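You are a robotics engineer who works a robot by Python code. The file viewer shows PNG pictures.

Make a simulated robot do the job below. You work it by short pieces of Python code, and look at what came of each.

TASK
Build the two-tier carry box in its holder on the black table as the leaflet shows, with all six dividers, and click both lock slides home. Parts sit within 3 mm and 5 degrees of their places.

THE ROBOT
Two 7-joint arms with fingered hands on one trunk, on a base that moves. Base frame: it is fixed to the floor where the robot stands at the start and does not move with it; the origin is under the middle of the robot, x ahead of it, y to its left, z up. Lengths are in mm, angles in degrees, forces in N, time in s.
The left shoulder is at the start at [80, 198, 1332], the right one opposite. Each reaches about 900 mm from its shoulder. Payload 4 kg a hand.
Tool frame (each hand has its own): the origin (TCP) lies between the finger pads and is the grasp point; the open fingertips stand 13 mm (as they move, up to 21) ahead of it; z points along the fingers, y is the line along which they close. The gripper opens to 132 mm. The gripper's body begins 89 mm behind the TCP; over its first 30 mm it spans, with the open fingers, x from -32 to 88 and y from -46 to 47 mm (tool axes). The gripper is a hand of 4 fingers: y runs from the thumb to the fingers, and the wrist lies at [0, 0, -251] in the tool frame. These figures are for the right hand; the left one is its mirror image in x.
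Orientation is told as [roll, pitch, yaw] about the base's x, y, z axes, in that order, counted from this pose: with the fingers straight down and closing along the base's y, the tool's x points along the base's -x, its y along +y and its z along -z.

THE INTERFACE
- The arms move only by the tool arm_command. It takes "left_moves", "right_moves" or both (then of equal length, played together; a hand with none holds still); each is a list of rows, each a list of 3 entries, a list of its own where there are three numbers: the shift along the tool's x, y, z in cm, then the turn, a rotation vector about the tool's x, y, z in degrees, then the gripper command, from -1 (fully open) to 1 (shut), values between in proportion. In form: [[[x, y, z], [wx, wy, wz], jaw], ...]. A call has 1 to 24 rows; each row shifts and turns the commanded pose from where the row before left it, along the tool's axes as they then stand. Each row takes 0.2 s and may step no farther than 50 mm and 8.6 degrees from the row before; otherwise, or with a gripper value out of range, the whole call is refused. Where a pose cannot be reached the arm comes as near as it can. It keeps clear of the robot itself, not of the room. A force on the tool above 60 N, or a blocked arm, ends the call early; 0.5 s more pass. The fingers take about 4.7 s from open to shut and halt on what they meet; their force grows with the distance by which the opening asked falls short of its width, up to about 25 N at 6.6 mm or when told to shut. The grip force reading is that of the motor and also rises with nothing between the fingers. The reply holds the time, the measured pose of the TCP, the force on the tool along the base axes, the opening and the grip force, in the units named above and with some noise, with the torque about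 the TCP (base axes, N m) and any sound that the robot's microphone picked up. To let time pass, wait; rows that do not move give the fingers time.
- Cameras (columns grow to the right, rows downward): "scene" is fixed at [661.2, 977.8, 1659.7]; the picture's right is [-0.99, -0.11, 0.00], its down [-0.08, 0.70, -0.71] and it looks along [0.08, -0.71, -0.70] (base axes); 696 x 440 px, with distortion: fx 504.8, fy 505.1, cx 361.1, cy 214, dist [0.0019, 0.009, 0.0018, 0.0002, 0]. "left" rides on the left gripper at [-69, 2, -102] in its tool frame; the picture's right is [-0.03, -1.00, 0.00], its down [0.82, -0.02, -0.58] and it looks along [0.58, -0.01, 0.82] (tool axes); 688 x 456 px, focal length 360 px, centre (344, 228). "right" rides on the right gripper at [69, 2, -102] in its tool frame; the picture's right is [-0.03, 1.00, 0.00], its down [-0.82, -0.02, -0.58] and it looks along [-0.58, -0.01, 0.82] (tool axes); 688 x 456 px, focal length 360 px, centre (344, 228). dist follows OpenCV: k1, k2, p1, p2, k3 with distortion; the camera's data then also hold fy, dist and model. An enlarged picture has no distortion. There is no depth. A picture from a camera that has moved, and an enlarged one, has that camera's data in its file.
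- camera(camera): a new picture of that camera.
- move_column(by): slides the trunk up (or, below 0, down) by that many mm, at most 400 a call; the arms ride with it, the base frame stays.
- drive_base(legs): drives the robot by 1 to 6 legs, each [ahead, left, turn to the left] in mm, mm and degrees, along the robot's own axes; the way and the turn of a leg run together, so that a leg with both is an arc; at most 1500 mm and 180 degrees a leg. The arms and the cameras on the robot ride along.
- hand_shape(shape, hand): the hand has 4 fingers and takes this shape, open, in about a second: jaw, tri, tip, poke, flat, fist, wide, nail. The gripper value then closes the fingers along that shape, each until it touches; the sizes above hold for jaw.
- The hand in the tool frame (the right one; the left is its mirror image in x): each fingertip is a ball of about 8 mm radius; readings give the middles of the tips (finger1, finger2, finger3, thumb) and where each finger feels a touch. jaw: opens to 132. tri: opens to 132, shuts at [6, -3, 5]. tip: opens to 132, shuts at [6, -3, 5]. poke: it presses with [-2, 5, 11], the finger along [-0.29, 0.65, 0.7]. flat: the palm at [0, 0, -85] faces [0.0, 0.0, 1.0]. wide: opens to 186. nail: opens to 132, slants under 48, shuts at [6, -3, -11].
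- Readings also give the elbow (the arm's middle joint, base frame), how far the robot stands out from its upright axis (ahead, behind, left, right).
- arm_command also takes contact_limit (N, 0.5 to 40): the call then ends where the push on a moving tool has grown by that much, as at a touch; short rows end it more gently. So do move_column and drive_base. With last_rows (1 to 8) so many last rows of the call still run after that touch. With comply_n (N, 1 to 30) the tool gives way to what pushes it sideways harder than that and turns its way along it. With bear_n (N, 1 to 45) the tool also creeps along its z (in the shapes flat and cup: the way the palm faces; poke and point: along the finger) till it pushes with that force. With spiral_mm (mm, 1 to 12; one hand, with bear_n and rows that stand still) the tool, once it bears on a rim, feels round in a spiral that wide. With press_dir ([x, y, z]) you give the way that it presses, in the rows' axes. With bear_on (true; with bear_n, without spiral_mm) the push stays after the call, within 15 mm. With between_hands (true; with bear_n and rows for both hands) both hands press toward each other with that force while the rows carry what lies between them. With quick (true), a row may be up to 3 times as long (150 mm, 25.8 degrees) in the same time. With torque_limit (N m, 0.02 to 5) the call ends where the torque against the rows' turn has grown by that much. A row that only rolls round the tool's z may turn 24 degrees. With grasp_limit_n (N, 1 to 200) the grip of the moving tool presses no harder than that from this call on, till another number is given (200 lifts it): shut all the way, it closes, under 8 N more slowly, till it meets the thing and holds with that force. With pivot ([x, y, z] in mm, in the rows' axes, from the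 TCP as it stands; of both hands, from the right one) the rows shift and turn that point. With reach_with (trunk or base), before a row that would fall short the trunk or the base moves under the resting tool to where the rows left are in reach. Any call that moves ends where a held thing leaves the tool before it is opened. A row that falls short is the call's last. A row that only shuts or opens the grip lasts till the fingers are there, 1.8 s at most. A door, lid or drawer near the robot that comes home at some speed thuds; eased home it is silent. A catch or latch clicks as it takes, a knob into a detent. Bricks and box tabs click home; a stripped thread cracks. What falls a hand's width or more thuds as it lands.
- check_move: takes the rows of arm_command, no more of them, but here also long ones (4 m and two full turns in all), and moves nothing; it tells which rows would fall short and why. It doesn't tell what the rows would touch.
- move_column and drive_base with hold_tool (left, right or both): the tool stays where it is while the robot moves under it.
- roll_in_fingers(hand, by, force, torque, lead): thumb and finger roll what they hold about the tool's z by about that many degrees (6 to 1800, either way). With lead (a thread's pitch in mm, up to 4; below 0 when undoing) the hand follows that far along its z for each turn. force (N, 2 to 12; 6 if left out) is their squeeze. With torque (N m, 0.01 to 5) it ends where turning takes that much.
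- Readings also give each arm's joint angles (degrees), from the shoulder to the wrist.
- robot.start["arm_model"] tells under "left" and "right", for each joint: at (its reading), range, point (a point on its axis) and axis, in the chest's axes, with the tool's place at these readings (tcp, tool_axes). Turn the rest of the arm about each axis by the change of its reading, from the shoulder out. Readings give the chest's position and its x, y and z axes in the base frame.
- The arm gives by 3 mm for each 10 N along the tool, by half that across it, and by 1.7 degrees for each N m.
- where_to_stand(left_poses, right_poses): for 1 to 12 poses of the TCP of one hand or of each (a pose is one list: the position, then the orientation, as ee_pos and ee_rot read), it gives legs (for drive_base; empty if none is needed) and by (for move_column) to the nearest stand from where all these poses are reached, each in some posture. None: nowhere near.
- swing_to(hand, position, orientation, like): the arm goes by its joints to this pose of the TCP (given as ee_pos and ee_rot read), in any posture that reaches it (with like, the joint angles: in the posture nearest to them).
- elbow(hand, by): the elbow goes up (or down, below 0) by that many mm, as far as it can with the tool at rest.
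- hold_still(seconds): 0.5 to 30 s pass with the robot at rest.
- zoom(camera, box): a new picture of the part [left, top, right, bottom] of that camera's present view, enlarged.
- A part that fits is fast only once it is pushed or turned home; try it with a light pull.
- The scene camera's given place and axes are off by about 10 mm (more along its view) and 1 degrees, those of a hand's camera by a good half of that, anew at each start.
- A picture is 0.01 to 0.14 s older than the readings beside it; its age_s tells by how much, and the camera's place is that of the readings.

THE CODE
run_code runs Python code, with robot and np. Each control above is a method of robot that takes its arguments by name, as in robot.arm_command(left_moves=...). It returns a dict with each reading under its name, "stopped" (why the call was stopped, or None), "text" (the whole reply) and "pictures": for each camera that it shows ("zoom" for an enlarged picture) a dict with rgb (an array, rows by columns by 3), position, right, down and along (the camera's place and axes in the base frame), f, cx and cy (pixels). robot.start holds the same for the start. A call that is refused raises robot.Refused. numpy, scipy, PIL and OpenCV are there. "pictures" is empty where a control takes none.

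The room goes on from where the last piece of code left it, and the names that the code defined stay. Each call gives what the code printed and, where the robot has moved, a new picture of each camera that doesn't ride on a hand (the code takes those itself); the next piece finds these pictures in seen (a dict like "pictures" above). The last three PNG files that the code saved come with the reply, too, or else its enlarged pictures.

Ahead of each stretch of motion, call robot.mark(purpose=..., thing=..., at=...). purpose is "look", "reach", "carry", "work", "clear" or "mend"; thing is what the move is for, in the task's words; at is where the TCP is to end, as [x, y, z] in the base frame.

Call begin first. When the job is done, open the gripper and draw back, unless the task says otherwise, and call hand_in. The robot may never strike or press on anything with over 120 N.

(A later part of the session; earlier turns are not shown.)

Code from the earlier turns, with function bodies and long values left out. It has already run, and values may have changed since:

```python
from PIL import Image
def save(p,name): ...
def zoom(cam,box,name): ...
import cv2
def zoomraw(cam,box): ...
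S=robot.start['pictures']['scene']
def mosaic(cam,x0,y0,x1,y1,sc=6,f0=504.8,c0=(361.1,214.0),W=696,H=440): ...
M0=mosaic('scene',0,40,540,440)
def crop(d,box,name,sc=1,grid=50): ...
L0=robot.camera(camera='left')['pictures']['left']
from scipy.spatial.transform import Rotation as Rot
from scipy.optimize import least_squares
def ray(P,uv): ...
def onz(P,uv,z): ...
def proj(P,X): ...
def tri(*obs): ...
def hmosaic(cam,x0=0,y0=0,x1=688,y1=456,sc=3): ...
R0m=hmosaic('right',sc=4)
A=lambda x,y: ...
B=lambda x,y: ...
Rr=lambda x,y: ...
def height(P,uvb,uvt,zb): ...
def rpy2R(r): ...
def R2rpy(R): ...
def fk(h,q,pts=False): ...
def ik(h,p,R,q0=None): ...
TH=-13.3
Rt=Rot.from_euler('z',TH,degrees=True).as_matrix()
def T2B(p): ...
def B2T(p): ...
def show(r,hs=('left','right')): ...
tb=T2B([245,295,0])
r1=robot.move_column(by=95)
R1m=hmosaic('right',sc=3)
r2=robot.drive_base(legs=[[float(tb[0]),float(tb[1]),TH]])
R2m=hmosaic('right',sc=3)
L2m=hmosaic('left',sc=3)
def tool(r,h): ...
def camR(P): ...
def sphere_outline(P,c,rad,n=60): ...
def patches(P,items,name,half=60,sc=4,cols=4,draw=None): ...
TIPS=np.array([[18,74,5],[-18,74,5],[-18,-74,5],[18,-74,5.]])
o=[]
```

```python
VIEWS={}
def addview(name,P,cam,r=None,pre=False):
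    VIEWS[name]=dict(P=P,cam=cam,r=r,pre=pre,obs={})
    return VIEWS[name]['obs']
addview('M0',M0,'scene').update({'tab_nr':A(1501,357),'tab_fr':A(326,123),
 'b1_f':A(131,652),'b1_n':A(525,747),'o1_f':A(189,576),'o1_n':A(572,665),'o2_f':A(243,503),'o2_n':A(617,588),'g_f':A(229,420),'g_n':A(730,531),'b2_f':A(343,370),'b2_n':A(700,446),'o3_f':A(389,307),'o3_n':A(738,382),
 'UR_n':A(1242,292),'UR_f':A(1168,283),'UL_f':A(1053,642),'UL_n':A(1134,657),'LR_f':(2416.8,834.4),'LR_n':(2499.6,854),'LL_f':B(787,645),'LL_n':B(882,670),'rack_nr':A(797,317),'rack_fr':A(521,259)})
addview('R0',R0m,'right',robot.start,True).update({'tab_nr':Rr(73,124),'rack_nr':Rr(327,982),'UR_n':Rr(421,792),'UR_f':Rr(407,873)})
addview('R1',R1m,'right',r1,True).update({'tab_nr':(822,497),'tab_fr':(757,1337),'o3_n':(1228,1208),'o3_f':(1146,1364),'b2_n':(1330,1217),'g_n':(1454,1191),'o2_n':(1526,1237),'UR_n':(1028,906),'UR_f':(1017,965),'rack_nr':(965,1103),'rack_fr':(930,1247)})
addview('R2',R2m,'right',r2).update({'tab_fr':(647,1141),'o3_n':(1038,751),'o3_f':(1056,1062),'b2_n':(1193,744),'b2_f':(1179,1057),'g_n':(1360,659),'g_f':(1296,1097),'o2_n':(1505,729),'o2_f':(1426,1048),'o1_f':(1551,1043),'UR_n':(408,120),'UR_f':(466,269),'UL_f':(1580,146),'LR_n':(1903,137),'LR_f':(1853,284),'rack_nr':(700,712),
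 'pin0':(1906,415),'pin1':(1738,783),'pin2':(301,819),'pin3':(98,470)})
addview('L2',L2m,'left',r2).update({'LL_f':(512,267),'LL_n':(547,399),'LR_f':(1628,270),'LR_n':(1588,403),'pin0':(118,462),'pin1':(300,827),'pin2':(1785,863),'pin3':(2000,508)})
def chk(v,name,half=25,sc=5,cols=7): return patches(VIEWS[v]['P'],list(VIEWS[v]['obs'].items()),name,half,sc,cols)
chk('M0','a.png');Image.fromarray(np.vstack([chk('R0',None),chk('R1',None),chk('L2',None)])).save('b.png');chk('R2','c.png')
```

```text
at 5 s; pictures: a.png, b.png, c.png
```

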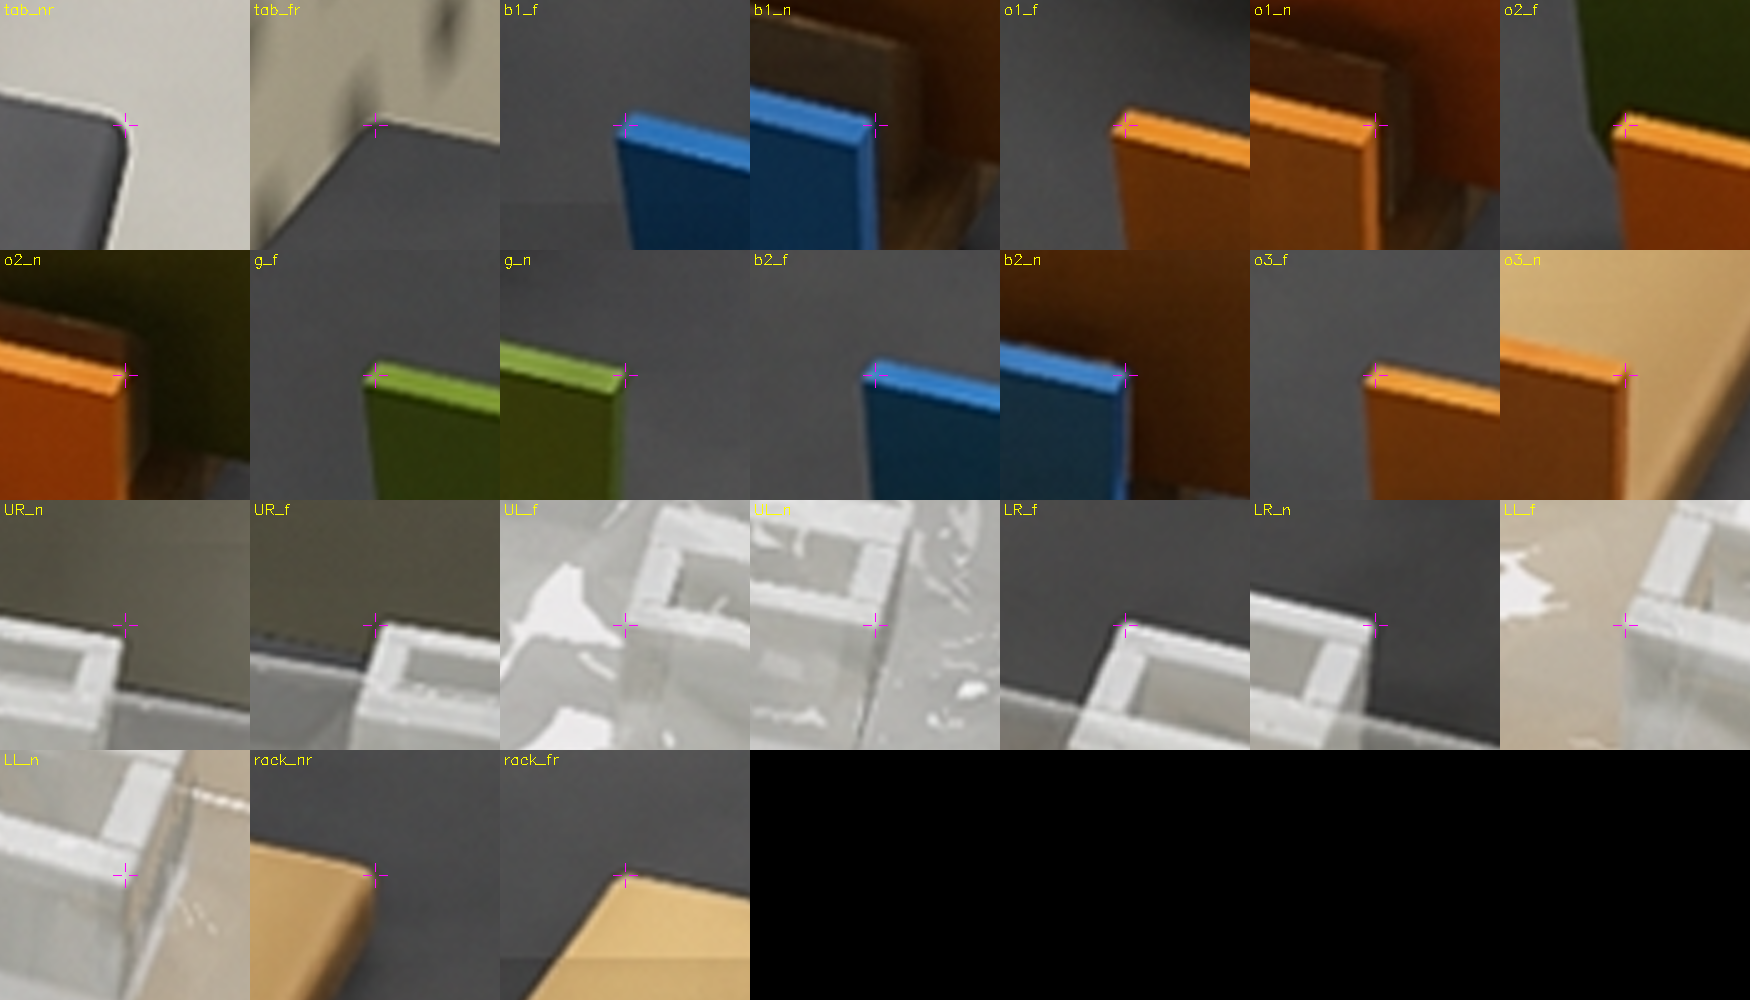

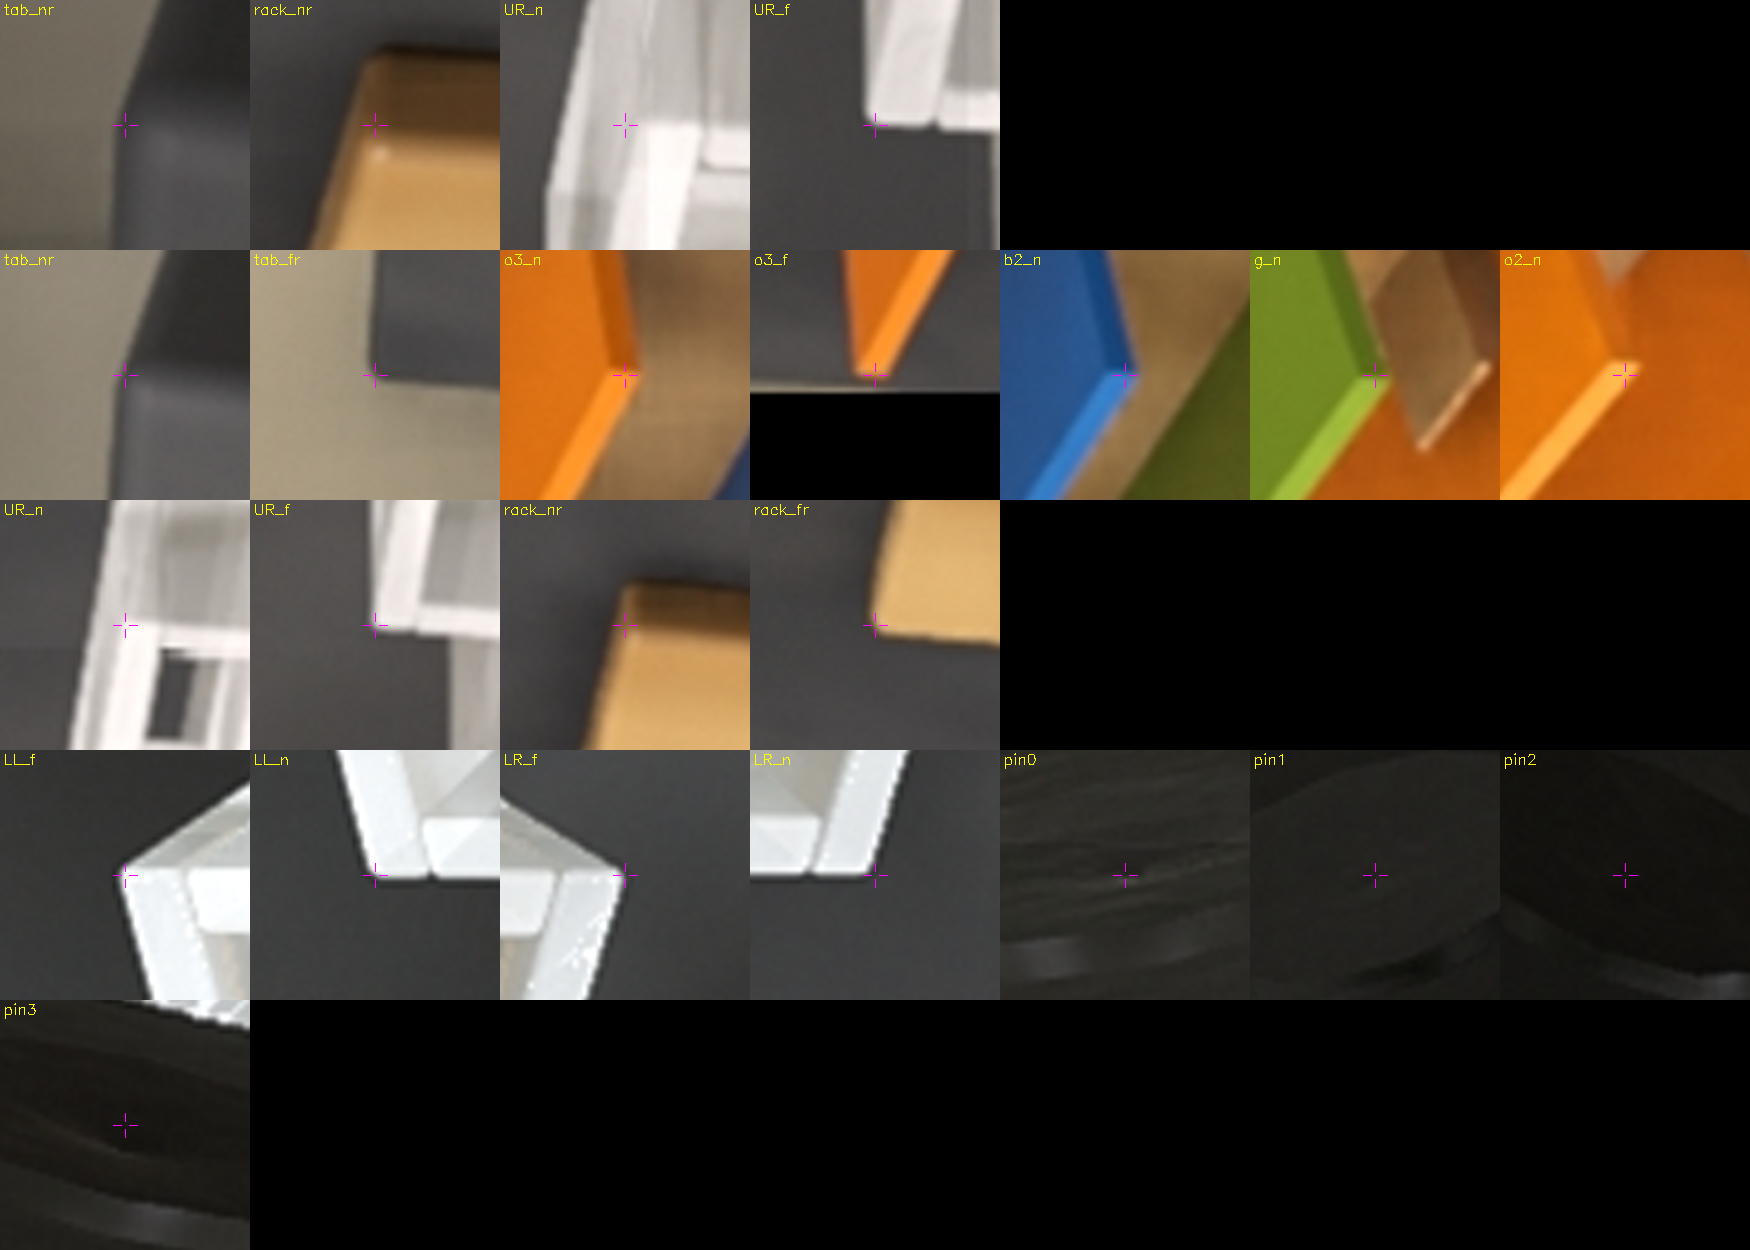

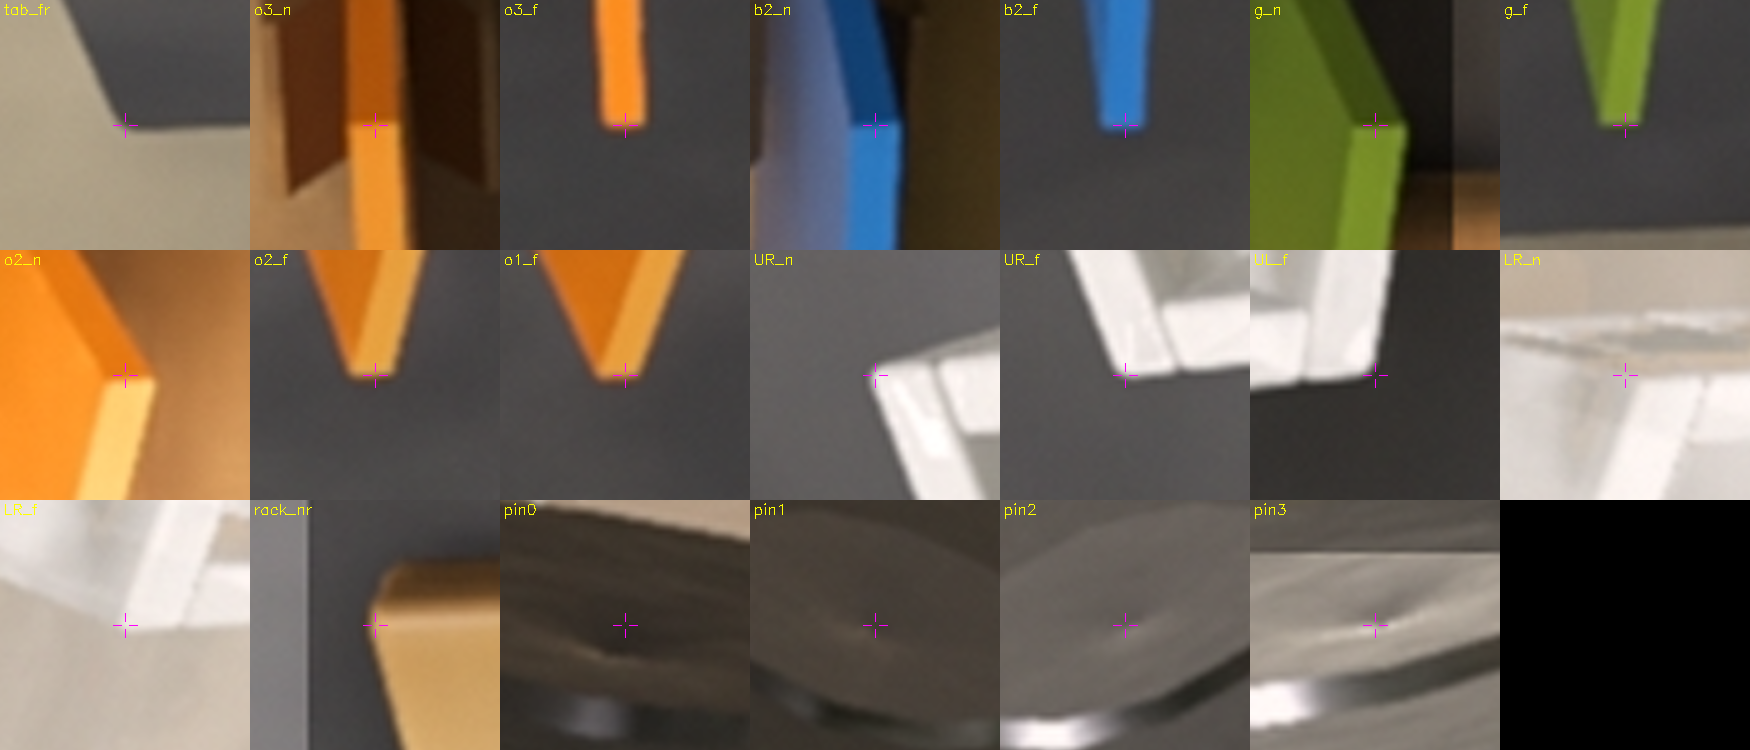

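```python
def nudge(v,**kw):
    o=VIEWS[v]['obs']
    for k,d in kw.items(): o[k]=(o[k][0]+d[0],o[k][1]+d[1])
nudge('M0',b1_n=(-1.8,1.4),o1_f=(-1,-.7),o1_n=(-1.2,1.2),o2_f=(-1,0),o2_n=(-.8,1.8),g_f=(-1,-.5),g_n=(-1.2,1.4),b2_f=(-1.2,-.8),b2_n=(-.5,1),o3_f=(-1,-.4),o3_n=(-.8,.6),UR_n=(-.4,2.6),UR_f=(1.4,-.2),UL_f=(1,-.6),UL_n=(2.4,-.6),LR_f=(0,-.6),LL_f=(.2,-2),LL_n=(.8,1))
nudge('R0',UR_n=(4,-.5),UR_f=(-2,0),rack_nr=(-3,3));nudge('R1',o2_n=(.5,-2),o3_f=(-.6,.2),UR_f=(-.6,1),rack_fr=(-.5,1.5))
nudge('R2',g_f=(-1,0),g_n=(.8,.2),o2_n=(.8,1),o2_f=(-.6,0),o1_f=(-1.4,.4),b2_f=(-.6,.6),LR_n=(3.5,.6),LR_f=(0,1.4),UR_n=(-1,-1),pin0=(-3,4),pin1=(-1,1))
nudge('L2',LL_f=(-1,-1),LR_f=(0,-.6),LR_n=(-1,0))
MOUNT={'right':(np.array([69,2.4,-102.]),camR(dict(right=[-.0253,.9997,0],down=[-.8163,-.0205,-.577],along=[-.577,-.0146,.8166]))),
       'left':(np.array([-69,2.4,-102.]),camR(dict(right=[-.0253,-.9997,0],down=[.8163,-.0205,-.577],along=[.577,-.0146,.8166])))}
rv=lambda w:Rot.from_rotvec(np.radians(w)).as_matrix()
def toolpose(V):
    # mean of the reading and the pose implied by the picture's camera data, in table frame
    P=V['P'];t,Rm=MOUNT[V['cam']];R=camR(P)@Rm.T;p=P['position']-R@t
    if V['r'] is not None:
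        p2,R2=tool(V['r'],V['cam']);p=(p+p2)/2;R=Rot.from_matrix([R,R2]).mean().as_matrix()
    return Rt.T@p,Rt.T@R
def mkP(P,p,R):
    d=dict(P);d.update(position=p,right=R[:,0],down=R[:,1],along=R[:,2]);return d
X={'scene':np.zeros(6),'right':np.zeros(6),'left':np.zeros(6),'pre':np.zeros(6),'pin':np.array([9,74,-20.]),'Loff':np.zeros(6)}
SIG={'scene':[10,10,15,1,1,1],'right':[5,5,8,.6,.6,.6],'left':[5,5,8,.6,.6,.6],'pre':[4,4,.5,.05,.05,.3],'Loff':[1,1,1,.1,.1,.1]}
def vtool(name,X):
    V=VIEWS[name]
    if 'tp' not in V: V['tp']=toolpose(V)
    p,R=V['tp'];e=X.get('v_'+name,np.zeros(6))
    if V['cam']=='left': e=e+X['Loff']
    p=p+e[:3];R=rv(e[3:])@R
    if V['pre']: Q=rv(X['pre'][3:]);p=Q@p+X['pre'][:3];R=Q@R
    return p,R
def cal(name,X_=None):
    X_=X if X_ is None else X_
    V=VIEWS[name];P=V['P'];c=X_[V['cam']]
    if V['cam']=='scene':
        R=Rt.T@camR(S);p=Rt.T@S['position']
    else:
        pt,Rtool=vtool(name,X_);t,Rm=MOUNT[V['cam']];p=pt+Rtool@t;R=Rtool@Rm
    return mkP(P,p+R@c[:3],R@rv(c[3:]))
LEVELS=[(['b1_f','b1_n','o1_f','o1_n','o2_f','o2_n','g_f','g_n','b2_f','b2_n','o3_f','o3_n'],.2),(['tab_nr','tab_fr'],.5),(['rack_nr','rack_fr'],.3),(['UR_n','UR_f','UL_n','UL_f'],.1),(['LR_n','LR_f','LL_n','LL_f'],.1)]
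EXTRA=[lambda X:[(np.linalg.norm(X['LL_'+s]-X['LR_'+s])-np.linalg.norm(X['UL_'+s]-X['UR_'+s]))/.2 for s in 'nf']]
def resid(X,verbose=False):
    out=[]
    for k,s in SIG.items(): out+=list(X[k]/s)
    out+=list((X['pin']-[9,74,-20])/[2,3,10])
    for n,V in VIEWS.items():
        if not V['obs']: continue
        P=cal(n,X)
        if 'v_'+n in X: out+=list(X['v_'+n]/[.4,.4,.4,.06,.06,.06])
        es={}
        for k,uv in V['obs'].items():
            sg=2.5 if k[:3] in('tab','rac') else 1.
            if k.startswith('pin'):
                i=int(k[3]);w,Y,Z=X['pin'];m=1 if V['cam']=='right' else -1
                pt,Rl=vtool(n,X);Q=pt+Rl@[m*((18,-18,-18,18)[i]+w),Y*(1,1,-1,-1)[i],Z];sg=4
            else: Q=X[k]
            e=proj(P,Q)-uv;out+=list(e/sg);es[k]=e
        if verbose: print(n,'rms %.2f'%np.sqrt(np.mean(np.square(list(es.values())))),{k:e.round(1) for k,e in es.items() if np.abs(e).max()>2})
    for ks,s in LEVELS:
        z=np.array([X[k][2] for k in ks if k in X]);out+=list((z-z.mean())/s)
    for f in EXTRA: out+=list(f(X))
    return np.array(out)
def BA(verbose=True):
    global COV
    for n,V in VIEWS.items():
        if V['cam']!='scene' and V['obs']: X.setdefault('v_'+n,np.zeros(6))
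        for k,uv in V['obs'].items():
            if k not in X and not k.startswith('pin'): X[k]=onz(cal(n),uv,920)
    ks=list(X);ix=np.cumsum([0]+[len(X[k]) for k in ks])
    un=lambda x:{k:x[ix[i]:ix[i+1]] for i,k in enumerate(ks)}
    s=least_squares(lambda x:resid(un(x)),np.concatenate([X[k] for k in ks]),method='lm',max_nfev=6000)
    X.update(un(s.x));COV=un(np.sqrt(np.diag(np.linalg.pinv(s.jac.T@s.jac))))
    if verbose:
        resid(X,True);print('cost',s.cost*2,len(s.fun)-len(s.x))
        for k in ks: print(k,X[k],'+-',COV[k])
BA()
```

```text
M0 rms 0.36 {}
R0 rms 0.48 {}
R1 rms 0.57 {}
R2 rms 0.86 {'pin2': array([-3.7,  1.1]), 'pin3': array([ 2.9, -0.1])}
L2 rms 0.90 {'pin2': array([ 2.5, -0.9])}
cost 26.818906997581035 88
scene [-5.68 -2.96 -3.51 -0.78 -0.5  -1.18] +- [2.73 3.72 5.54 0.11 0.12 0.11]
right [0.79 5.58 6.78 0.13 0.34 0.33] +- [0.4  2.35 3.34 0.1  0.15 0.11]
left [-0.25  1.39 10.09 -0.2  -0.45 -0.22] +- [0.9  2.45 3.34 0.37 0.35 0.12]
pre [-1.12  1.32  0.08 -0.   -0.01 -0.06] +- [1.59 1.63 0.46 0.05 0.04 0.1 ]
pin [ 10.23  68.58 -22.02] +- [0.95 0.5  4.  ]
Loff [-0.05  0.33  0.09  0.01  0.   -0.  ] +- [0.97 0.93 0.64 0.1  0.1  0.09]
tab_nr [ 479.36 -144.    851.93] +- [1.51 1.4  4.34]
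tab_fr [1077.46 -129.37  851.88] +- [2.88 2.18 4.35]
b1_f [933.58 337.23 907.91] +- [1.78 1.41 4.16]
b1_n [771.1  333.02 907.91] +- [1.21 1.25 4.16]
o1_f [935.   286.88 907.9 ] +- [1.69 1.23 4.17]
o1_n [772.51 282.64 907.91] +- [1.19 1.14 4.16]
o2_f [936.21 236.83 907.9 ] +- [1.69 1.12 4.17]
o2_n [773.43 232.75 907.89] +- [1.11 0.88 4.16]
g_f [967.56 187.41 907.92] +- [1.81 1.11 4.17]
g_n [744.53 181.99 907.87] +- [1.03 0.74 4.16]
b2_f [938.77 136.55 907.92] +- [1.71 1.03 4.17]
b2_n [775.84 132.69 907.97] +- [1.13 0.73 4.16]
o3_f [939.96  86.44 907.96] +- [1.73 1.04 4.17]
o3_n [777.27  82.75 907.9 ] +- [1.16 0.75 4.16]
UR_n [589.87 -51.7  915.13] +- [1.04 0.91 4.12]
UR_f [621.81 -49.34 915.12] +- [1.03 0.91 4.12]
UL_f [602.09 207.93 915.11] +- [0.86 0.7  4.12]
UL_n [569.72 205.58 915.13] +- [0.95 0.78 4.12]
LR_f [634.09 280.76 916.64] +- [0.86 0.91 4.12]
LR_n [602.22 279.83 916.6 ] +- [0.88 0.93 4.12]
LL_f [627.93 538.64 916.64] +- [1.09 1.79 4.12]
LL_n [596.09 537.85 916.62] +- [1.11 1.83 4.12]
rack_nr [792.33 -42.07 859.86] +- [1.56 1.22 4.28]
rack_fr [930.98 -38.96 859.91] +- [2.13 1.74 4.29]
v_R0 [ 0.15 -0.07  0.21  0.01 -0.02 -0.01] +- [0.38 0.34 0.36 0.06 0.06 0.06]
v_R1 [-0.17  0.09 -0.15  0.    0.03  0.  ] +- [0.37 0.34 0.37 0.06 0.05 0.05]
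v_R2 [ 0.01 -0.07 -0.07 -0.    0.    0.  ] +- [0.4  0.39 0.36 0.06 0.05 0.06]
v_L2 [-0.01  0.05  0.01  0.    0.   -0.  ] +- [0.4  0.4  0.38 0.06 0.06 0.06]
at 5 s; pictures: none, as the robot has not moved
```

```python
def szoom(pT,name=None,w=116):
    # 6x scene picture centred on a table-frame point; returns raw picture
    P=cal('M0');uv=proj(P,pT);x=(uv[0]-P['cx'])/6+361.1;y=(uv[1]-P['cy'])/6+214;h=w*440/696
    x=min(max(x,w/2),696-w/2);y=min(max(y,h/2),440-h/2)
    p=zoomraw('scene',[float(x-w/2),float(y-h/2),float(x+w/2),float(y+h/2)])
    addview(name or 'tmp',p,'scene');return cal(name or 'tmp')
def overlay(P,name,pts=(),lines=(),sc=2,box=None,gamma=1):
    x0,y0,x1,y1=[int(v) for v in box] if box is not None else (0,0,P['rgb'].shape[1],P['rgb'].shape[0])
    im=cv2.warpAffine(P['rgb'],np.array([[sc,0,-x0*sc],[0,sc,-y0*sc]],float),(int((x1-x0)*sc),int((y1-y0)*sc)),flags=cv2.INTER_CUBIC)
    if gamma!=1: im=(255*(im/255.)**gamma).astype(np.uint8)
    f=lambda uv:(int((uv[0]-x0)*sc*16),int((uv[1]-y0)*sc*16))
    for uv in pts: cv2.circle(im,f(uv),24,(255,0,0),-1,cv2.LINE_AA,4)
    for l in lines:
        for a,b in zip(l[:-1],l[1:]): cv2.line(im,f(a),f(b),(255,0,0),1,cv2.LINE_AA,4)
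    if name: Image.fromarray(im).save(name)
    return im
p,R=vtool('L2',X)
P=szoom(p+[0,0,30],'S2')
overlay(P,'a.png',pts=np.vstack([sphere_outline(P,p+R@t,8,30) for t in TIPS]+[proj(P,[p+R@[x,y*68.6,-22] for x in(-28.2,-7.8,7.8,28.2) for y in(1,-1)])]),sc=2.5,gamma=.7)
```

```text
at 5 s; pictures: a.png
```

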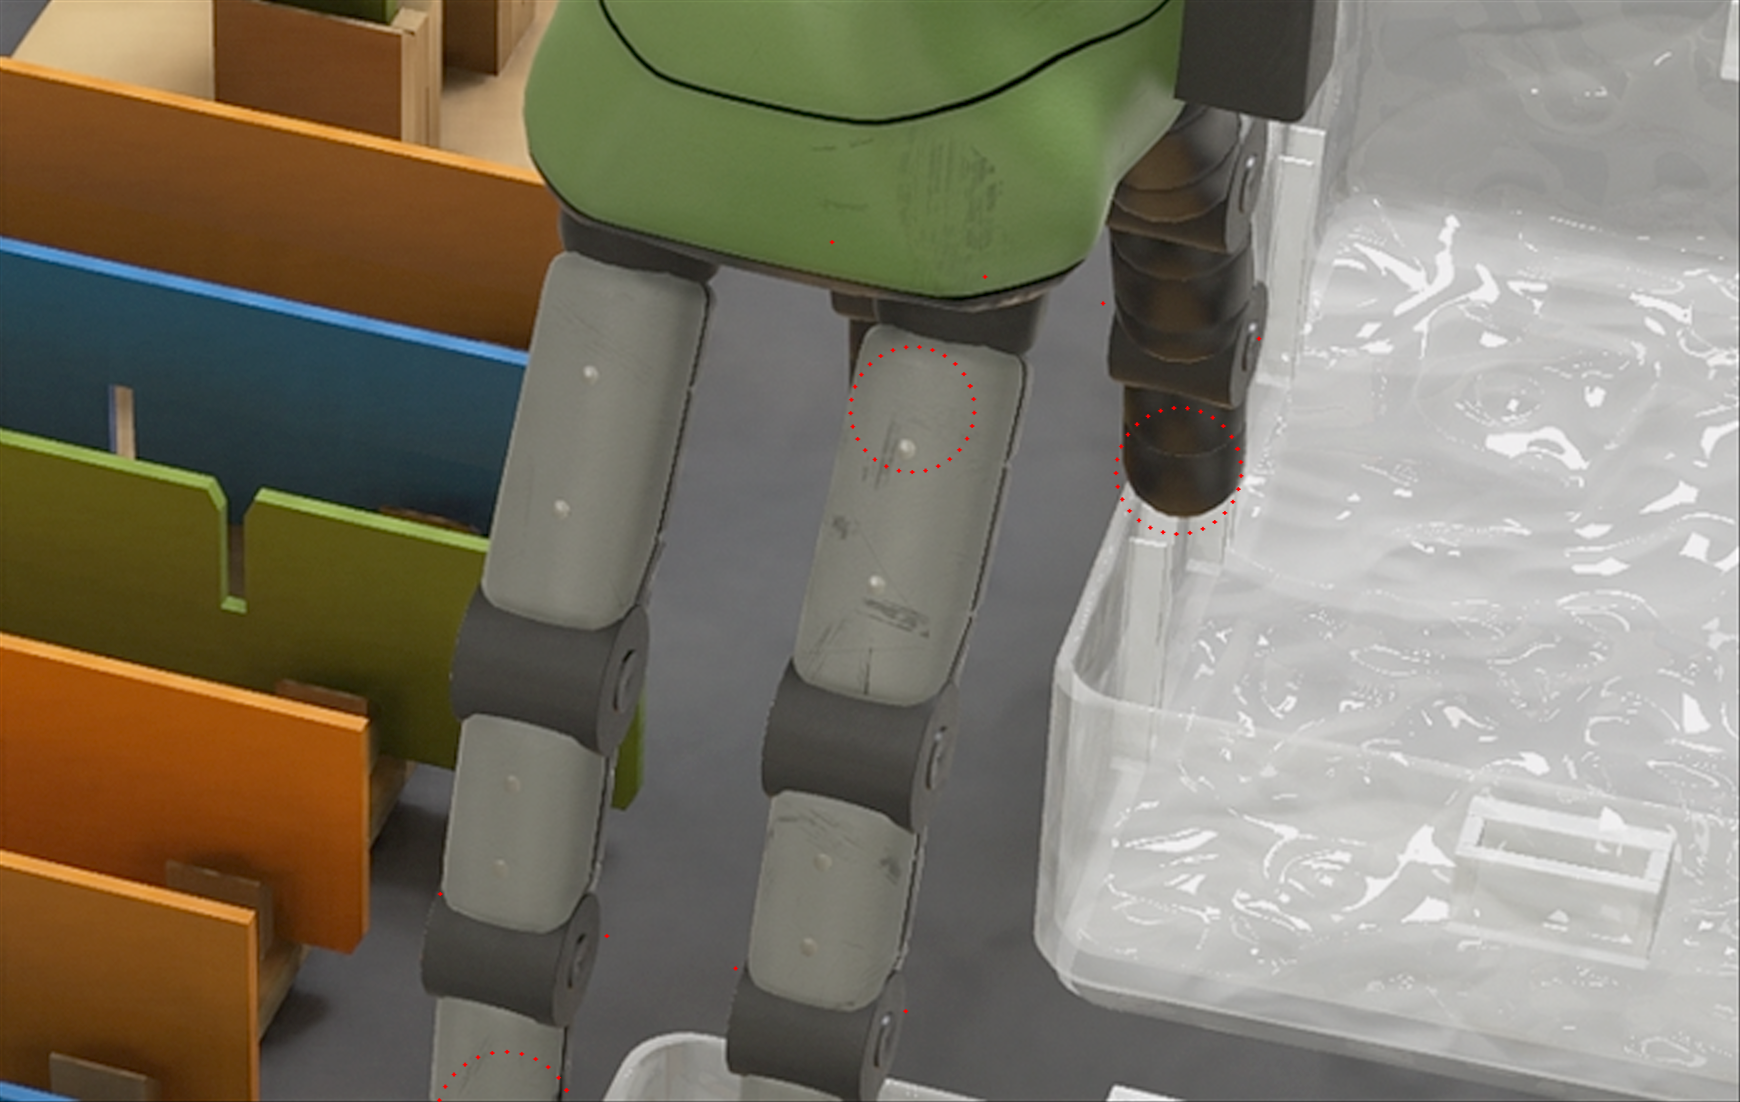

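```python
def hobs(view,toolview,loc,uv,sg=1.5):
    def f(X):
        p,R=vtool(toolview,X);l=loc(X) if callable(loc) else loc
        return (proj(cal(view,X),p+R@np.array(l,float))-uv)/sg
    EXTRA.append(f)
hobs('S2','L2',lambda X:[-18+X['pin'][0],X['pin'][1],X['pin'][2]],np.array([582,958])/2.5)
hobs('S2','L2',lambda X:[18+X['pin'][0],X['pin'][1],X['pin'][2]],np.array([886,1040])/2.5)
hobs('S2','L2',lambda X:[18+X['pin'][0],-X['pin'][1],X['pin'][2]],np.array([1251,353])/2.5)
BA(False)
for k in ('scene','right','left','pin','g_n','g_f','tab_nr'): print(k,X[k],COV[k])
print([f(X) for f in EXTRA])
p,R=vtool('L2',X)
P=szoom(p+[0,0,-15],'S2b')
overlay(P,'a.png',pts=np.vstack([sphere_outline(P,p+R@t,8,30) for t in TIPS]),sc=2.5,gamma=.7)
print([proj(P,p+R@t)*2.5 for t in TIPS])
```

```text
scene [-2.98 -6.28  2.88 -0.84 -0.58 -1.23] [2.32 3.27 4.85 0.1  0.11 0.1 ]
right [0.69 5.94 7.24 0.11 0.4  0.29] [0.39 2.31 3.31 0.1  0.14 0.1 ]
left [-1.82  1.64 10.61 -0.27  0.17 -0.16] [0.63 2.42 3.31 0.37 0.24 0.11]
pin [  9.34  69.07 -21.32] [0.67 0.39 3.98]
g_n [743.84 181.6  909.57] [0.96 0.7  4.1 ]
g_f [965.51 187.31 909.62] [1.61 1.04 4.11]
tab_nr [ 480.91 -142.5   853.84] [1.23 1.25 4.27]
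[[np.float64(0.12347834869984808), np.float64(-0.47982295093731864)], array([0.9, 0.6]), array([-0.05, -0.85]), array([-0.76, -0.24])]
[array([809.86, 907.8 ]), array([516.3 , 830.88]), array([930.9 , 111.42]), array([1198.79,  173.9 ])]
at 5 s; pictures: a.png
```

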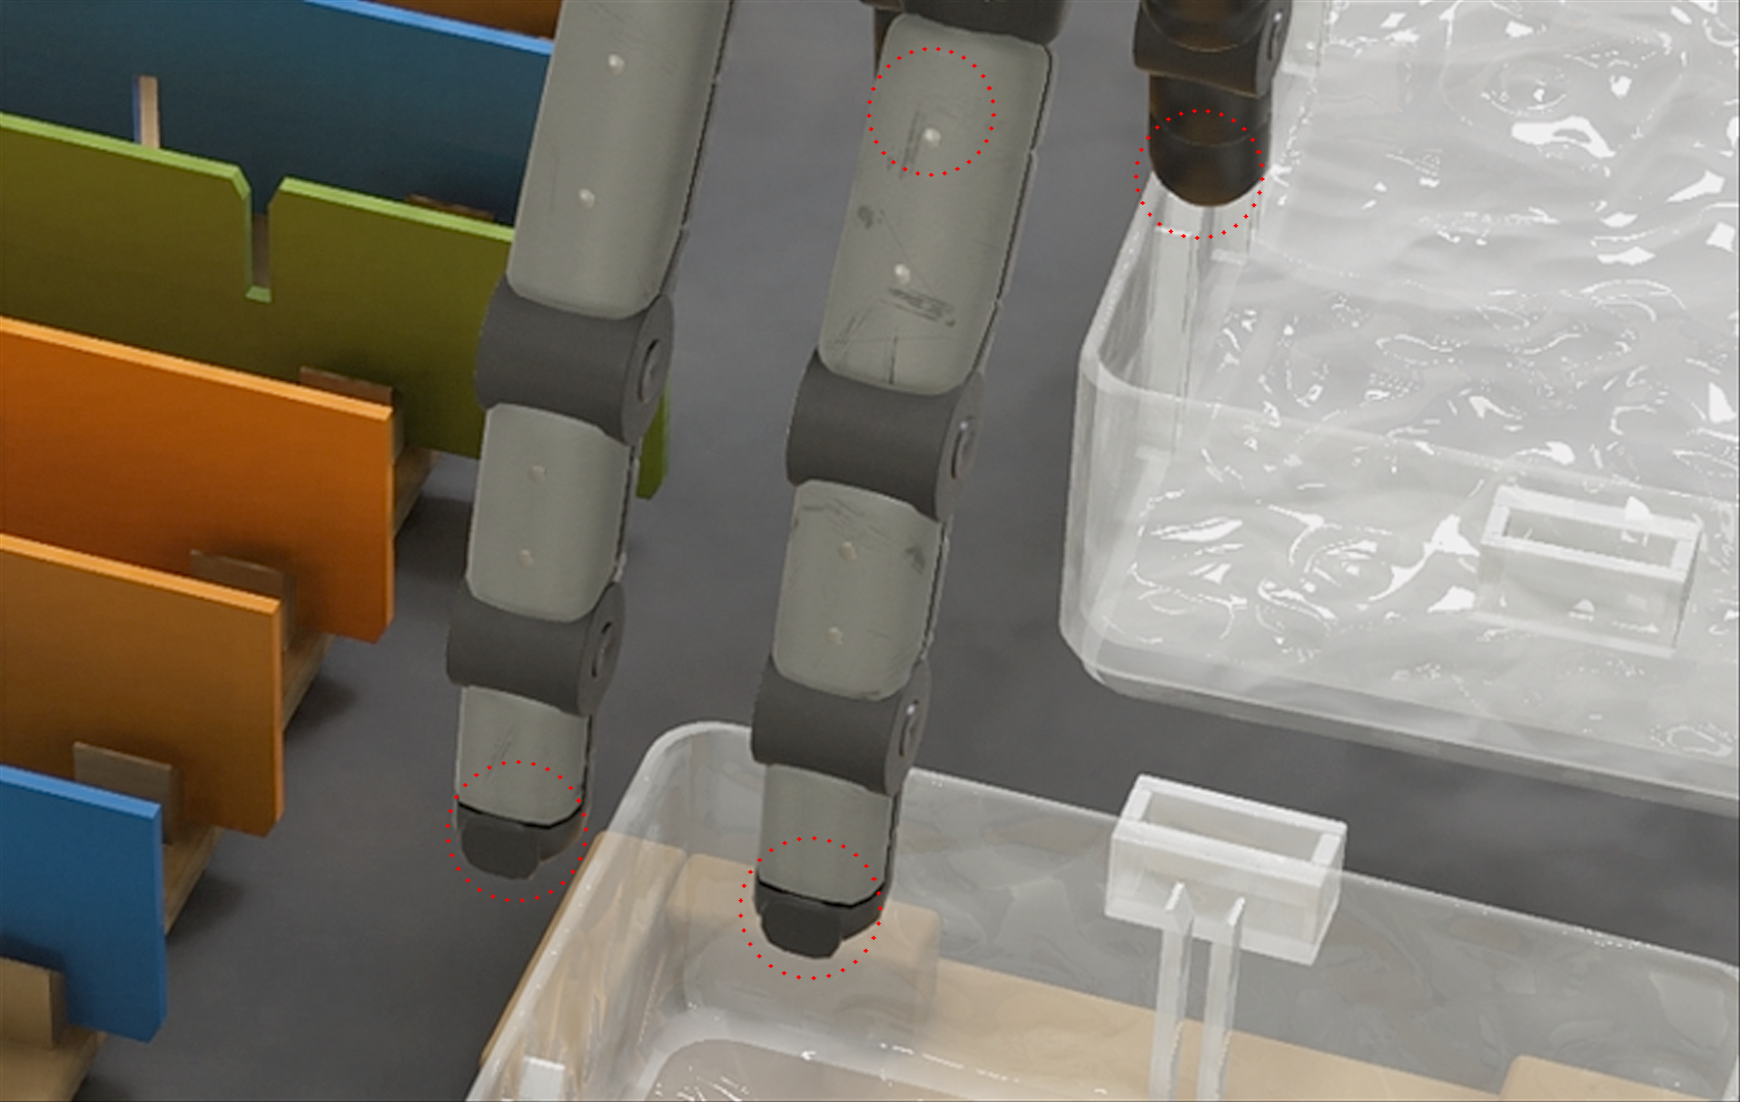

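```python
hobs('S2b','L2',[18,-74,5],np.array([1208,148])/2.5,3)
hobs('S2b','L2',[18,74,5],np.array([822,883])/2.5,3)
hobs('S2b','L2',[-18,74,5],np.array([523,804])/2.5,3)
BA(False)
def summary(ks):
    for k in ks: print(k,X[k],COV[k])
summary(('scene','right','left','pin','g_n','g_f','tab_nr','LR_n','LR_f','LL_n','LL_f'))
# ---- motion helpers (table frame) ----
def RT(yaw,pitch=0,roll=0): return rpy2R([roll,pitch,yaw])
def tT(r,h):
    p,R=tool(r,h);return Rt.T@p,Rt.T@R
LAST={'r':r2}
CMD={h:tT(r2,h) for h in('left','right')}
JAW={'left':-1.,'right':-1.}
OPEN={'left':132.,'right':132.}
def jaw_for(h,mm): return float(np.clip(1-2*mm/OPEN[h],-1,1))
from scipy.spatial.transform import Slerp
def path(h,wps,step=40,astep=8,blend=30,n=None,ease=True):
    """wps: list of (pos,R or None); returns list of poses along a corner-rounded path"""
    p0,Ra=CMD[h];ps=[p0];Rs=[Ra]
    for p,R in wps: ps.append(np.array(p,float));Rs.append(Rs[-1] if R is None else R)
    Ls=[max(np.linalg.norm(ps[i+1]-ps[i]),np.degrees(Rot.from_matrix(Rs[i].T@Rs[i+1]).magnitude())*step/astep,1e-3) for i in range(len(ps)-1)]
    s=np.r_[0,np.cumsum(Ls)];sl=Slerp(s,Rot.from_matrix(Rs));ps=np.array(ps)
    lin=lambda t:np.array([np.interp(t,s,ps[:,k]) for k in range(3)])
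    def at(t):
        for i in range(1,len(s)-1):
            b=min(blend,Ls[i-1]/2,Ls[i]/2)
            if abs(t-s[i])<b:
                w=(t-s[i]+b)/(2*b);return (1-w)**2*lin(s[i]-b)+2*w*(1-w)*ps[i]+w*w*lin(s[i]+b)
        return lin(t)
    if n is None: n=int(np.ceil(s[-1]/step-1e-6))+(1 if ease and s[-1]>step/2 else 0)
    n=max(n,1);w=np.ones(n)
    if ease and n>2: w[0]=w[-1]=.5
    ts=np.minimum(np.cumsum(w)/w.sum()*s[-1],s[-1])
    return [(at(t),sl(t).as_matrix()) for t in ts]
def rows(h,poses,jaw=None):
    p,R=CMD[h];out=[]
    js=[JAW[h] if jaw is None else jaw]*len(poses) if jaw is None or np.isscalar(jaw) else jaw
    for (q,Q),j in zip(poses,js):
        out.append([[round(float(v),4) for v in R.T@(q-p)/10],[round(float(v),4) for v in np.degrees(Rot.from_matrix(R.T@Q).as_rotvec())],float(j)]);p,R=q,Q
    return out
def run(right=None,left=None,rj=None,lj=None,quiet=False,**kw):
    a={};pl={'right':right,'left':left}
    if right: a['right_moves']=rows('right',right,rj)
    if left: a['left_moves']=rows('left',left,lj)
    r=robot.arm_command(**a,**kw);LAST['r']=r
    hs=[h for h in pl if pl[h]]
    for h in hs:
        JAW[h]=a[h+'_moves'][-1][2]
        m=tT(r,h)
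        if not quiet: print(h,'err',m[0]-pl[h][-1][0],np.degrees(Rot.from_matrix(m[1]@pl[h][-1][1].T).as_rotvec()))
        CMD[h]=m if (r['stopped'] or 'bear_n' in kw or 'comply_n' in kw) else pl[h][-1]
    if not quiet: show(r,hs)
    return r
def check(right=None,left=None):
    a={}
    if right: a['right_moves']=rows('right',right)
    if left: a['left_moves']=rows('left',left)
    print(robot.check_move(**a)['text'])
def mark(purpose,thing,pT): robot.mark(purpose=purpose,thing=thing,at=[round(float(v),1) for v in T2B(pT)])
def divpose(k):
    a,b=X[k+'_n'],X[k+'_f'];d=b-a;return (a+b)/2,np.degrees(np.arctan2(d[1],d[0]))
print([divpose(k) for k in('g','b1','b2','o1','o2','o3')])
CH=B2T(r2['chest position']);print(CH)
for p,yaw in (((430,690,1070),135),((400,700,1060),130),((450,680,1060),125),((380,660,1040),135),((430,620,1040),135)):
    print(p,ik('left',np.array(p)-CH,RT(yaw),np.array([60,-56,95,78,108,160,-80.])),ik('left',np.array(p)-CH,RT(yaw),np.array([60,-56,95,78,108,160,80.])))
print(ik('left',np.array([636,414,1080])-CH,RT(20)),ik('left',np.array([636,414,1080])-CH,RT(-20)),ik('left',np.array([600,614,1080])-CH,RT(0)))
```

```text
scene [-3.84 -3.8   5.27 -0.85 -0.57 -1.24] [2.2  1.84 4.06 0.1  0.11 0.1 ]
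right [ 0.7   4.13 10.71  0.12  0.41  0.29] [0.39 0.6  0.91 0.1  0.14 0.1 ]
left [-1.73  0.27 14.08  0.03  0.13 -0.16] [0.62 0.82 0.9  0.27 0.23 0.11]
pin [  8.74  69.21 -17.29] [0.46 0.37 0.75]
g_n [744.38 181.66 905.55] [0.84 0.7  1.11]
g_f [966.11 187.38 905.59] [1.48 1.04 1.14]
tab_nr [ 481.35 -142.52  849.85] [1.16 1.22 1.59]
LR_n [602.78 278.67 914.29] [0.73 0.75 1.04]
LR_f [634.47 279.64 914.33] [0.73 0.75 1.04]
LL_n [596.45 534.84 914.3 ] [0.97 1.27 1.04]
LL_f [627.96 535.79 914.33] [0.95 1.26 1.04]
[(array([855.24, 184.52, 905.57]), np.float64(1.478285337639435)), (array([851.43, 333.88, 905.59]), np.float64(1.5869547403499185)), (array([856.55, 134.75, 905.62]), np.float64(1.4410065508991614)), (array([852.87, 283.9 , 905.59]), np.float64(1.6257043705881518)), (array([853.97, 234.3 , 905.58]), np.float64(1.522661403296563)), (array([857.9 ,  85.04, 905.59]), np.float64(1.3837408899393198))]
[ 279.21  264.63 1424.8 ]
(430, 690, 1070) (array([ 72.52, -66.  ,  90.55,  91.66, 111.76, 157.37, -95.74]), np.float64(0.0003689617106037229)) (array([ 72.52, -66.  ,  90.55,  91.66, 111.76, 157.37, -95.73]), np.float64(0.003002056697778864))
(400, 700, 1060) (array([  80.06,  -66.  ,   90.3 ,   90.04,  116.4 ,  152.06, -103.62]), np.float64(0.00042906310087162944)) (array([  80.06,  -66.  ,   90.3 ,   90.04,  116.4 ,  152.06, -103.62]), np.float64(0.002613002761760249))
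(450, 680, 1060) (array([ 67.16, -66.  ,  88.59,  92.32, 115.07, 153.61, -97.07]), np.float64(0.00034511049108583577)) (array([ 67.16, -66.  ,  88.59,  92.32, 115.07, 153.61, -97.06]), np.float64(0.0026147454696678757))
(380, 660, 1040) (array([  83.75,  -66.  ,   74.46,  106.38,  115.25,  153.4 , -103.47]), np.float64(0.0007138464860785061)) (array([  83.75,  -66.  ,   74.46,  106.38,  115.25,  153.4 , -103.46]), np.float64(0.0029710822404249693))
(430, 620, 1040) (array([ 65.56, -66.  ,  66.34, 115.86, 111.77, 157.36, -88.76]), np.float64(0.0007401981386047955)) (array([ 65.56, -66.  ,  66.34, 115.86, 111.77, 157.36, -88.76]), np.float64(0.0032226374927083294))
(array([  -9.86,  -54.88,   93.47,   79.44,  105.7 ,  164.  , -134.44]), np.float64(0.00013614666288741786)) (array([  -9.84,  -56.09,   95.  ,   78.39,  108.4 ,  161.11, -171.76]), np.float64(0.0004898447677769832)) (array([  28.79,  -62.63,   95.  ,   80.91,  123.9 ,  141.22, -172.  ]), np.float64(31.803992360461056))
at 5 s; pictures: none, as the robot has not moved
```

```python
RLp=RT(135,pitch=20);print(RLp)
PL=np.array([432,590,1054.])
print(ik('left',PL-CH,RLp,np.array([60,-56,95,78,108,160,-80.])))
pl=path('left',[((585,560,1068),RT(70,pitch=10)),(PL,RLp)],blend=200,n=19)
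gp,gy=divpose('g')
pr=path('right',[((gp[0]-25,gp[1]-8,1030),RT(gy)),((gp[0],gp[1],950),RT(gy))],blend=60,n=19)
q=np.array(r2['left_joint angles'])
for p,R in pl:
    q,e=ik('left',p-CH,R,q);print(p,q.round(),round(e,1))
check(pr,pl)
```

```text
[[ 0.66 -0.71  0.24]
 [-0.66 -0.71 -0.24]
 [ 0.34 -0.   -0.94]]
(array([  81.36,  -66.  ,   64.45,  113.07,  123.6 ,  164.  , -102.51]), np.float64(38.725787478675436))
[ 633.62  421.64 1079.92] [  -8.  -56.   95.   79.  107.  163. -152.] 0.0
[ 628.1   437.33 1078.57] [  -4.  -58.   95.   80.  107.  164. -148.] 1.0
[ 622.59  453.02 1077.22] [  -0.  -59.   95.   81.  108.  164. -144.] 2.5
[ 617.08  468.71 1075.87] [   4.  -61.   95.   81.  109.  164. -141.] 3.9
[ 611.56  484.4  1074.52] [   8.  -62.   95.   82.  110.  164. -137.] 5.3
[ 605.86  499.9  1073.16] [  13.  -62.   95.   82.  110.  164. -134.] 6.8
[ 598.92  514.15 1071.78] [  17.  -63.   95.   82.  111.  164. -130.] 8.0
[ 590.59  526.99 1070.36] [  21.  -64.   95.   82.  112.  164. -126.] 9.0
[ 580.86  538.42 1068.92] [  25.  -65.   95.   83.  113.  164. -123.] 9.7
[ 569.73  548.44 1067.45] [  29.  -66.   95.   83.  114.  164. -119.] 10.1
[ 557.21  557.05 1065.94] [  35.  -66.   94.   83.  115.  164. -116.] 12.4
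[ 543.3   564.25 1064.41] [  40.  -66.   90.   88.  117.  164. -113.] 16.3
[ 527.99  570.05 1062.85] [  45.  -66.   86.   93.  118.  164. -110.] 20.3
[ 511.29  574.43 1061.26] [  51.  -66.   81.   98.  120.  164. -108.] 24.3
[ 493.68  577.91 1059.64] [  57.  -66.   75.  103.  121.  164. -106.] 27.9
[ 476.06  581.36 1058.03] [  63.  -66.   71.  108.  122.  164. -104.] 31.1
[ 458.43  584.82 1056.42] [  70.  -66.   68.  111.  123.  164. -103.] 34.1
[ 440.81  588.27 1054.81] [  78.  -66.   65.  113.  123.  164. -103.] 37.2
[ 432.  590. 1054.] [  81.  -66.   64.  113.  124.  164. -103.] 38.7
left hand would fall short: row 4, 6, 7, 8, 9, 10, 11, 12, 13, 14, 15, 16, 17, 18, 19 (row 4: joint 3, 6 at its end (1 is at the shoulder); short by 17.0 mm and 8.0 degrees; no clear posture reaches the last pose from here; it does with the base -100.0 mm ahead and 0.0 to the left; it does with the tool turned by [14.0, -3.0, 4.0] degrees about the base axes; with reach_with the robot looks for a place from which the rows are in reach)
left fingertips at the last pose, as now bent (base frame): [[483.0, 450.0, 1044.0], [501.0, 422.0, 1056.0], [627.0, 499.0, 1056.0], [609.0, 528.0, 1044.0]]
right fingertips at the last pose, as now bent (base frame): [[871.0, 58.0, 946.0], [906.0, 51.0, 946.0], [876.0, -94.0, 946.0], [841.0, -86.0, 946.0]]
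at 5 s; pictures: scene
```

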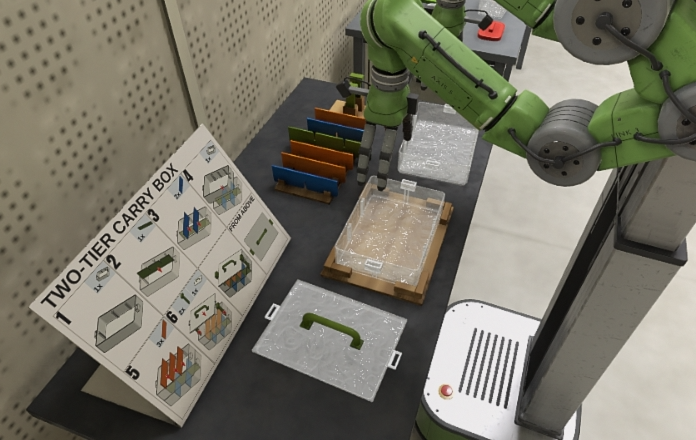

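```python
def camat(h,p,R,sc=3):
    t,Rm=MOUNT[h];c=X[h];Rc=R@Rm
    return mkP(dict(f=360.*sc,cx=344.*sc,cy=228.*sc),p+R@t+Rc@c[:3],Rc@rv(c[3:]))
HP=np.array([[618,285,1000],[618,285,915],[612,529,915],[612,529,1000],[531,407,860],[699,407,1000],[531,520,915]])
for PL,yaw,pit in (((440,640,1010),130,18),((440,640,1000),130,20),((430,620,1000),130,15),((450,650,1020),130,15),((440,610,990),135,20)):
  for roll in (0,):
    R=Rot.from_euler('y',-pit,degrees=True).as_matrix()@RT(yaw)
    C=camat('left',np.array(PL),R)
    print(PL,yaw,pit,ik('left',np.array(PL)-CH,R,np.array([60,-56,95,78,108,160,-80.])),'wrist',PL-251*R[:,2],'cam',C['position']);print(proj(C,HP).round().tolist())
```

```text
(440, 640, 1010) 130 18 (array([ 88.72, -66.  ,  64.01, 110.27, 147.52, 136.31, -94.26]), np.float64(0.0010408451061222836)) wrist [ 362.44  640.   1248.72] cam [ 372.08  683.92 1083.25]
[[719.0, 1446.0], [711.0, 1197.0], [1127.0, 867.0], [1225.0, 1149.0], [668.0, 871.0], [1115.0, 1316.0], [897.0, 813.0]]
(440, 640, 1000) 130 20 (array([ 91.4 , -66.  ,  63.25, 108.68, 151.4 , 133.5 , -95.07]), np.float64(0.0010556425215772955)) wrist [ 354.15  640.   1235.86] cam [ 369.56  683.92 1070.84]
[[719.0, 1459.0], [704.0, 1206.0], [1124.0, 876.0], [1231.0, 1165.0], [655.0, 884.0], [1116.0, 1319.0], [892.0, 831.0]]
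(430, 620, 1000) 130 15 (array([ 87.61, -66.  ,  57.07, 116.48, 145.13, 135.13, -93.49]), np.float64(0.0011958673324575944)) wrist [ 365.04  620.   1242.45] cam [ 366.    663.92 1076.71]
[[779.0, 1495.0], [772.0, 1230.0], [1227.0, 898.0], [1342.0, 1199.0], [748.0, 889.0], [1197.0, 1374.0], [1000.0, 832.0]]
(450, 650, 1020) 130 15 (array([ 81.94, -66.  ,  68.86, 107.44, 143.52, 137.35, -88.89]), np.float64(0.0009282905612686046)) wrist [ 385.04  650.   1262.45] cam [ 386.    693.92 1096.71]
[[680.0, 1454.0], [687.0, 1204.0], [1092.0, 877.0], [1171.0, 1157.0], [648.0, 872.0], [1080.0, 1337.0], [857.0, 812.0]]
(440, 610, 990) 135 20 (array([ 91.68, -66.  ,  52.82, 117.65, 152.75, 131.29, -89.38]), np.float64(0.0013038785939037676)) wrist [ 354.15  610.   1225.86] cam [ 366.12  650.09 1059.59]
[[672.0, 1457.0], [666.0, 1186.0], [1162.0, 858.0], [1275.0, 1168.0], [650.0, 838.0], [1104.0, 1325.0], [937.0, 790.0]]
at 5 s; pictures: none, as the robot has not moved
```

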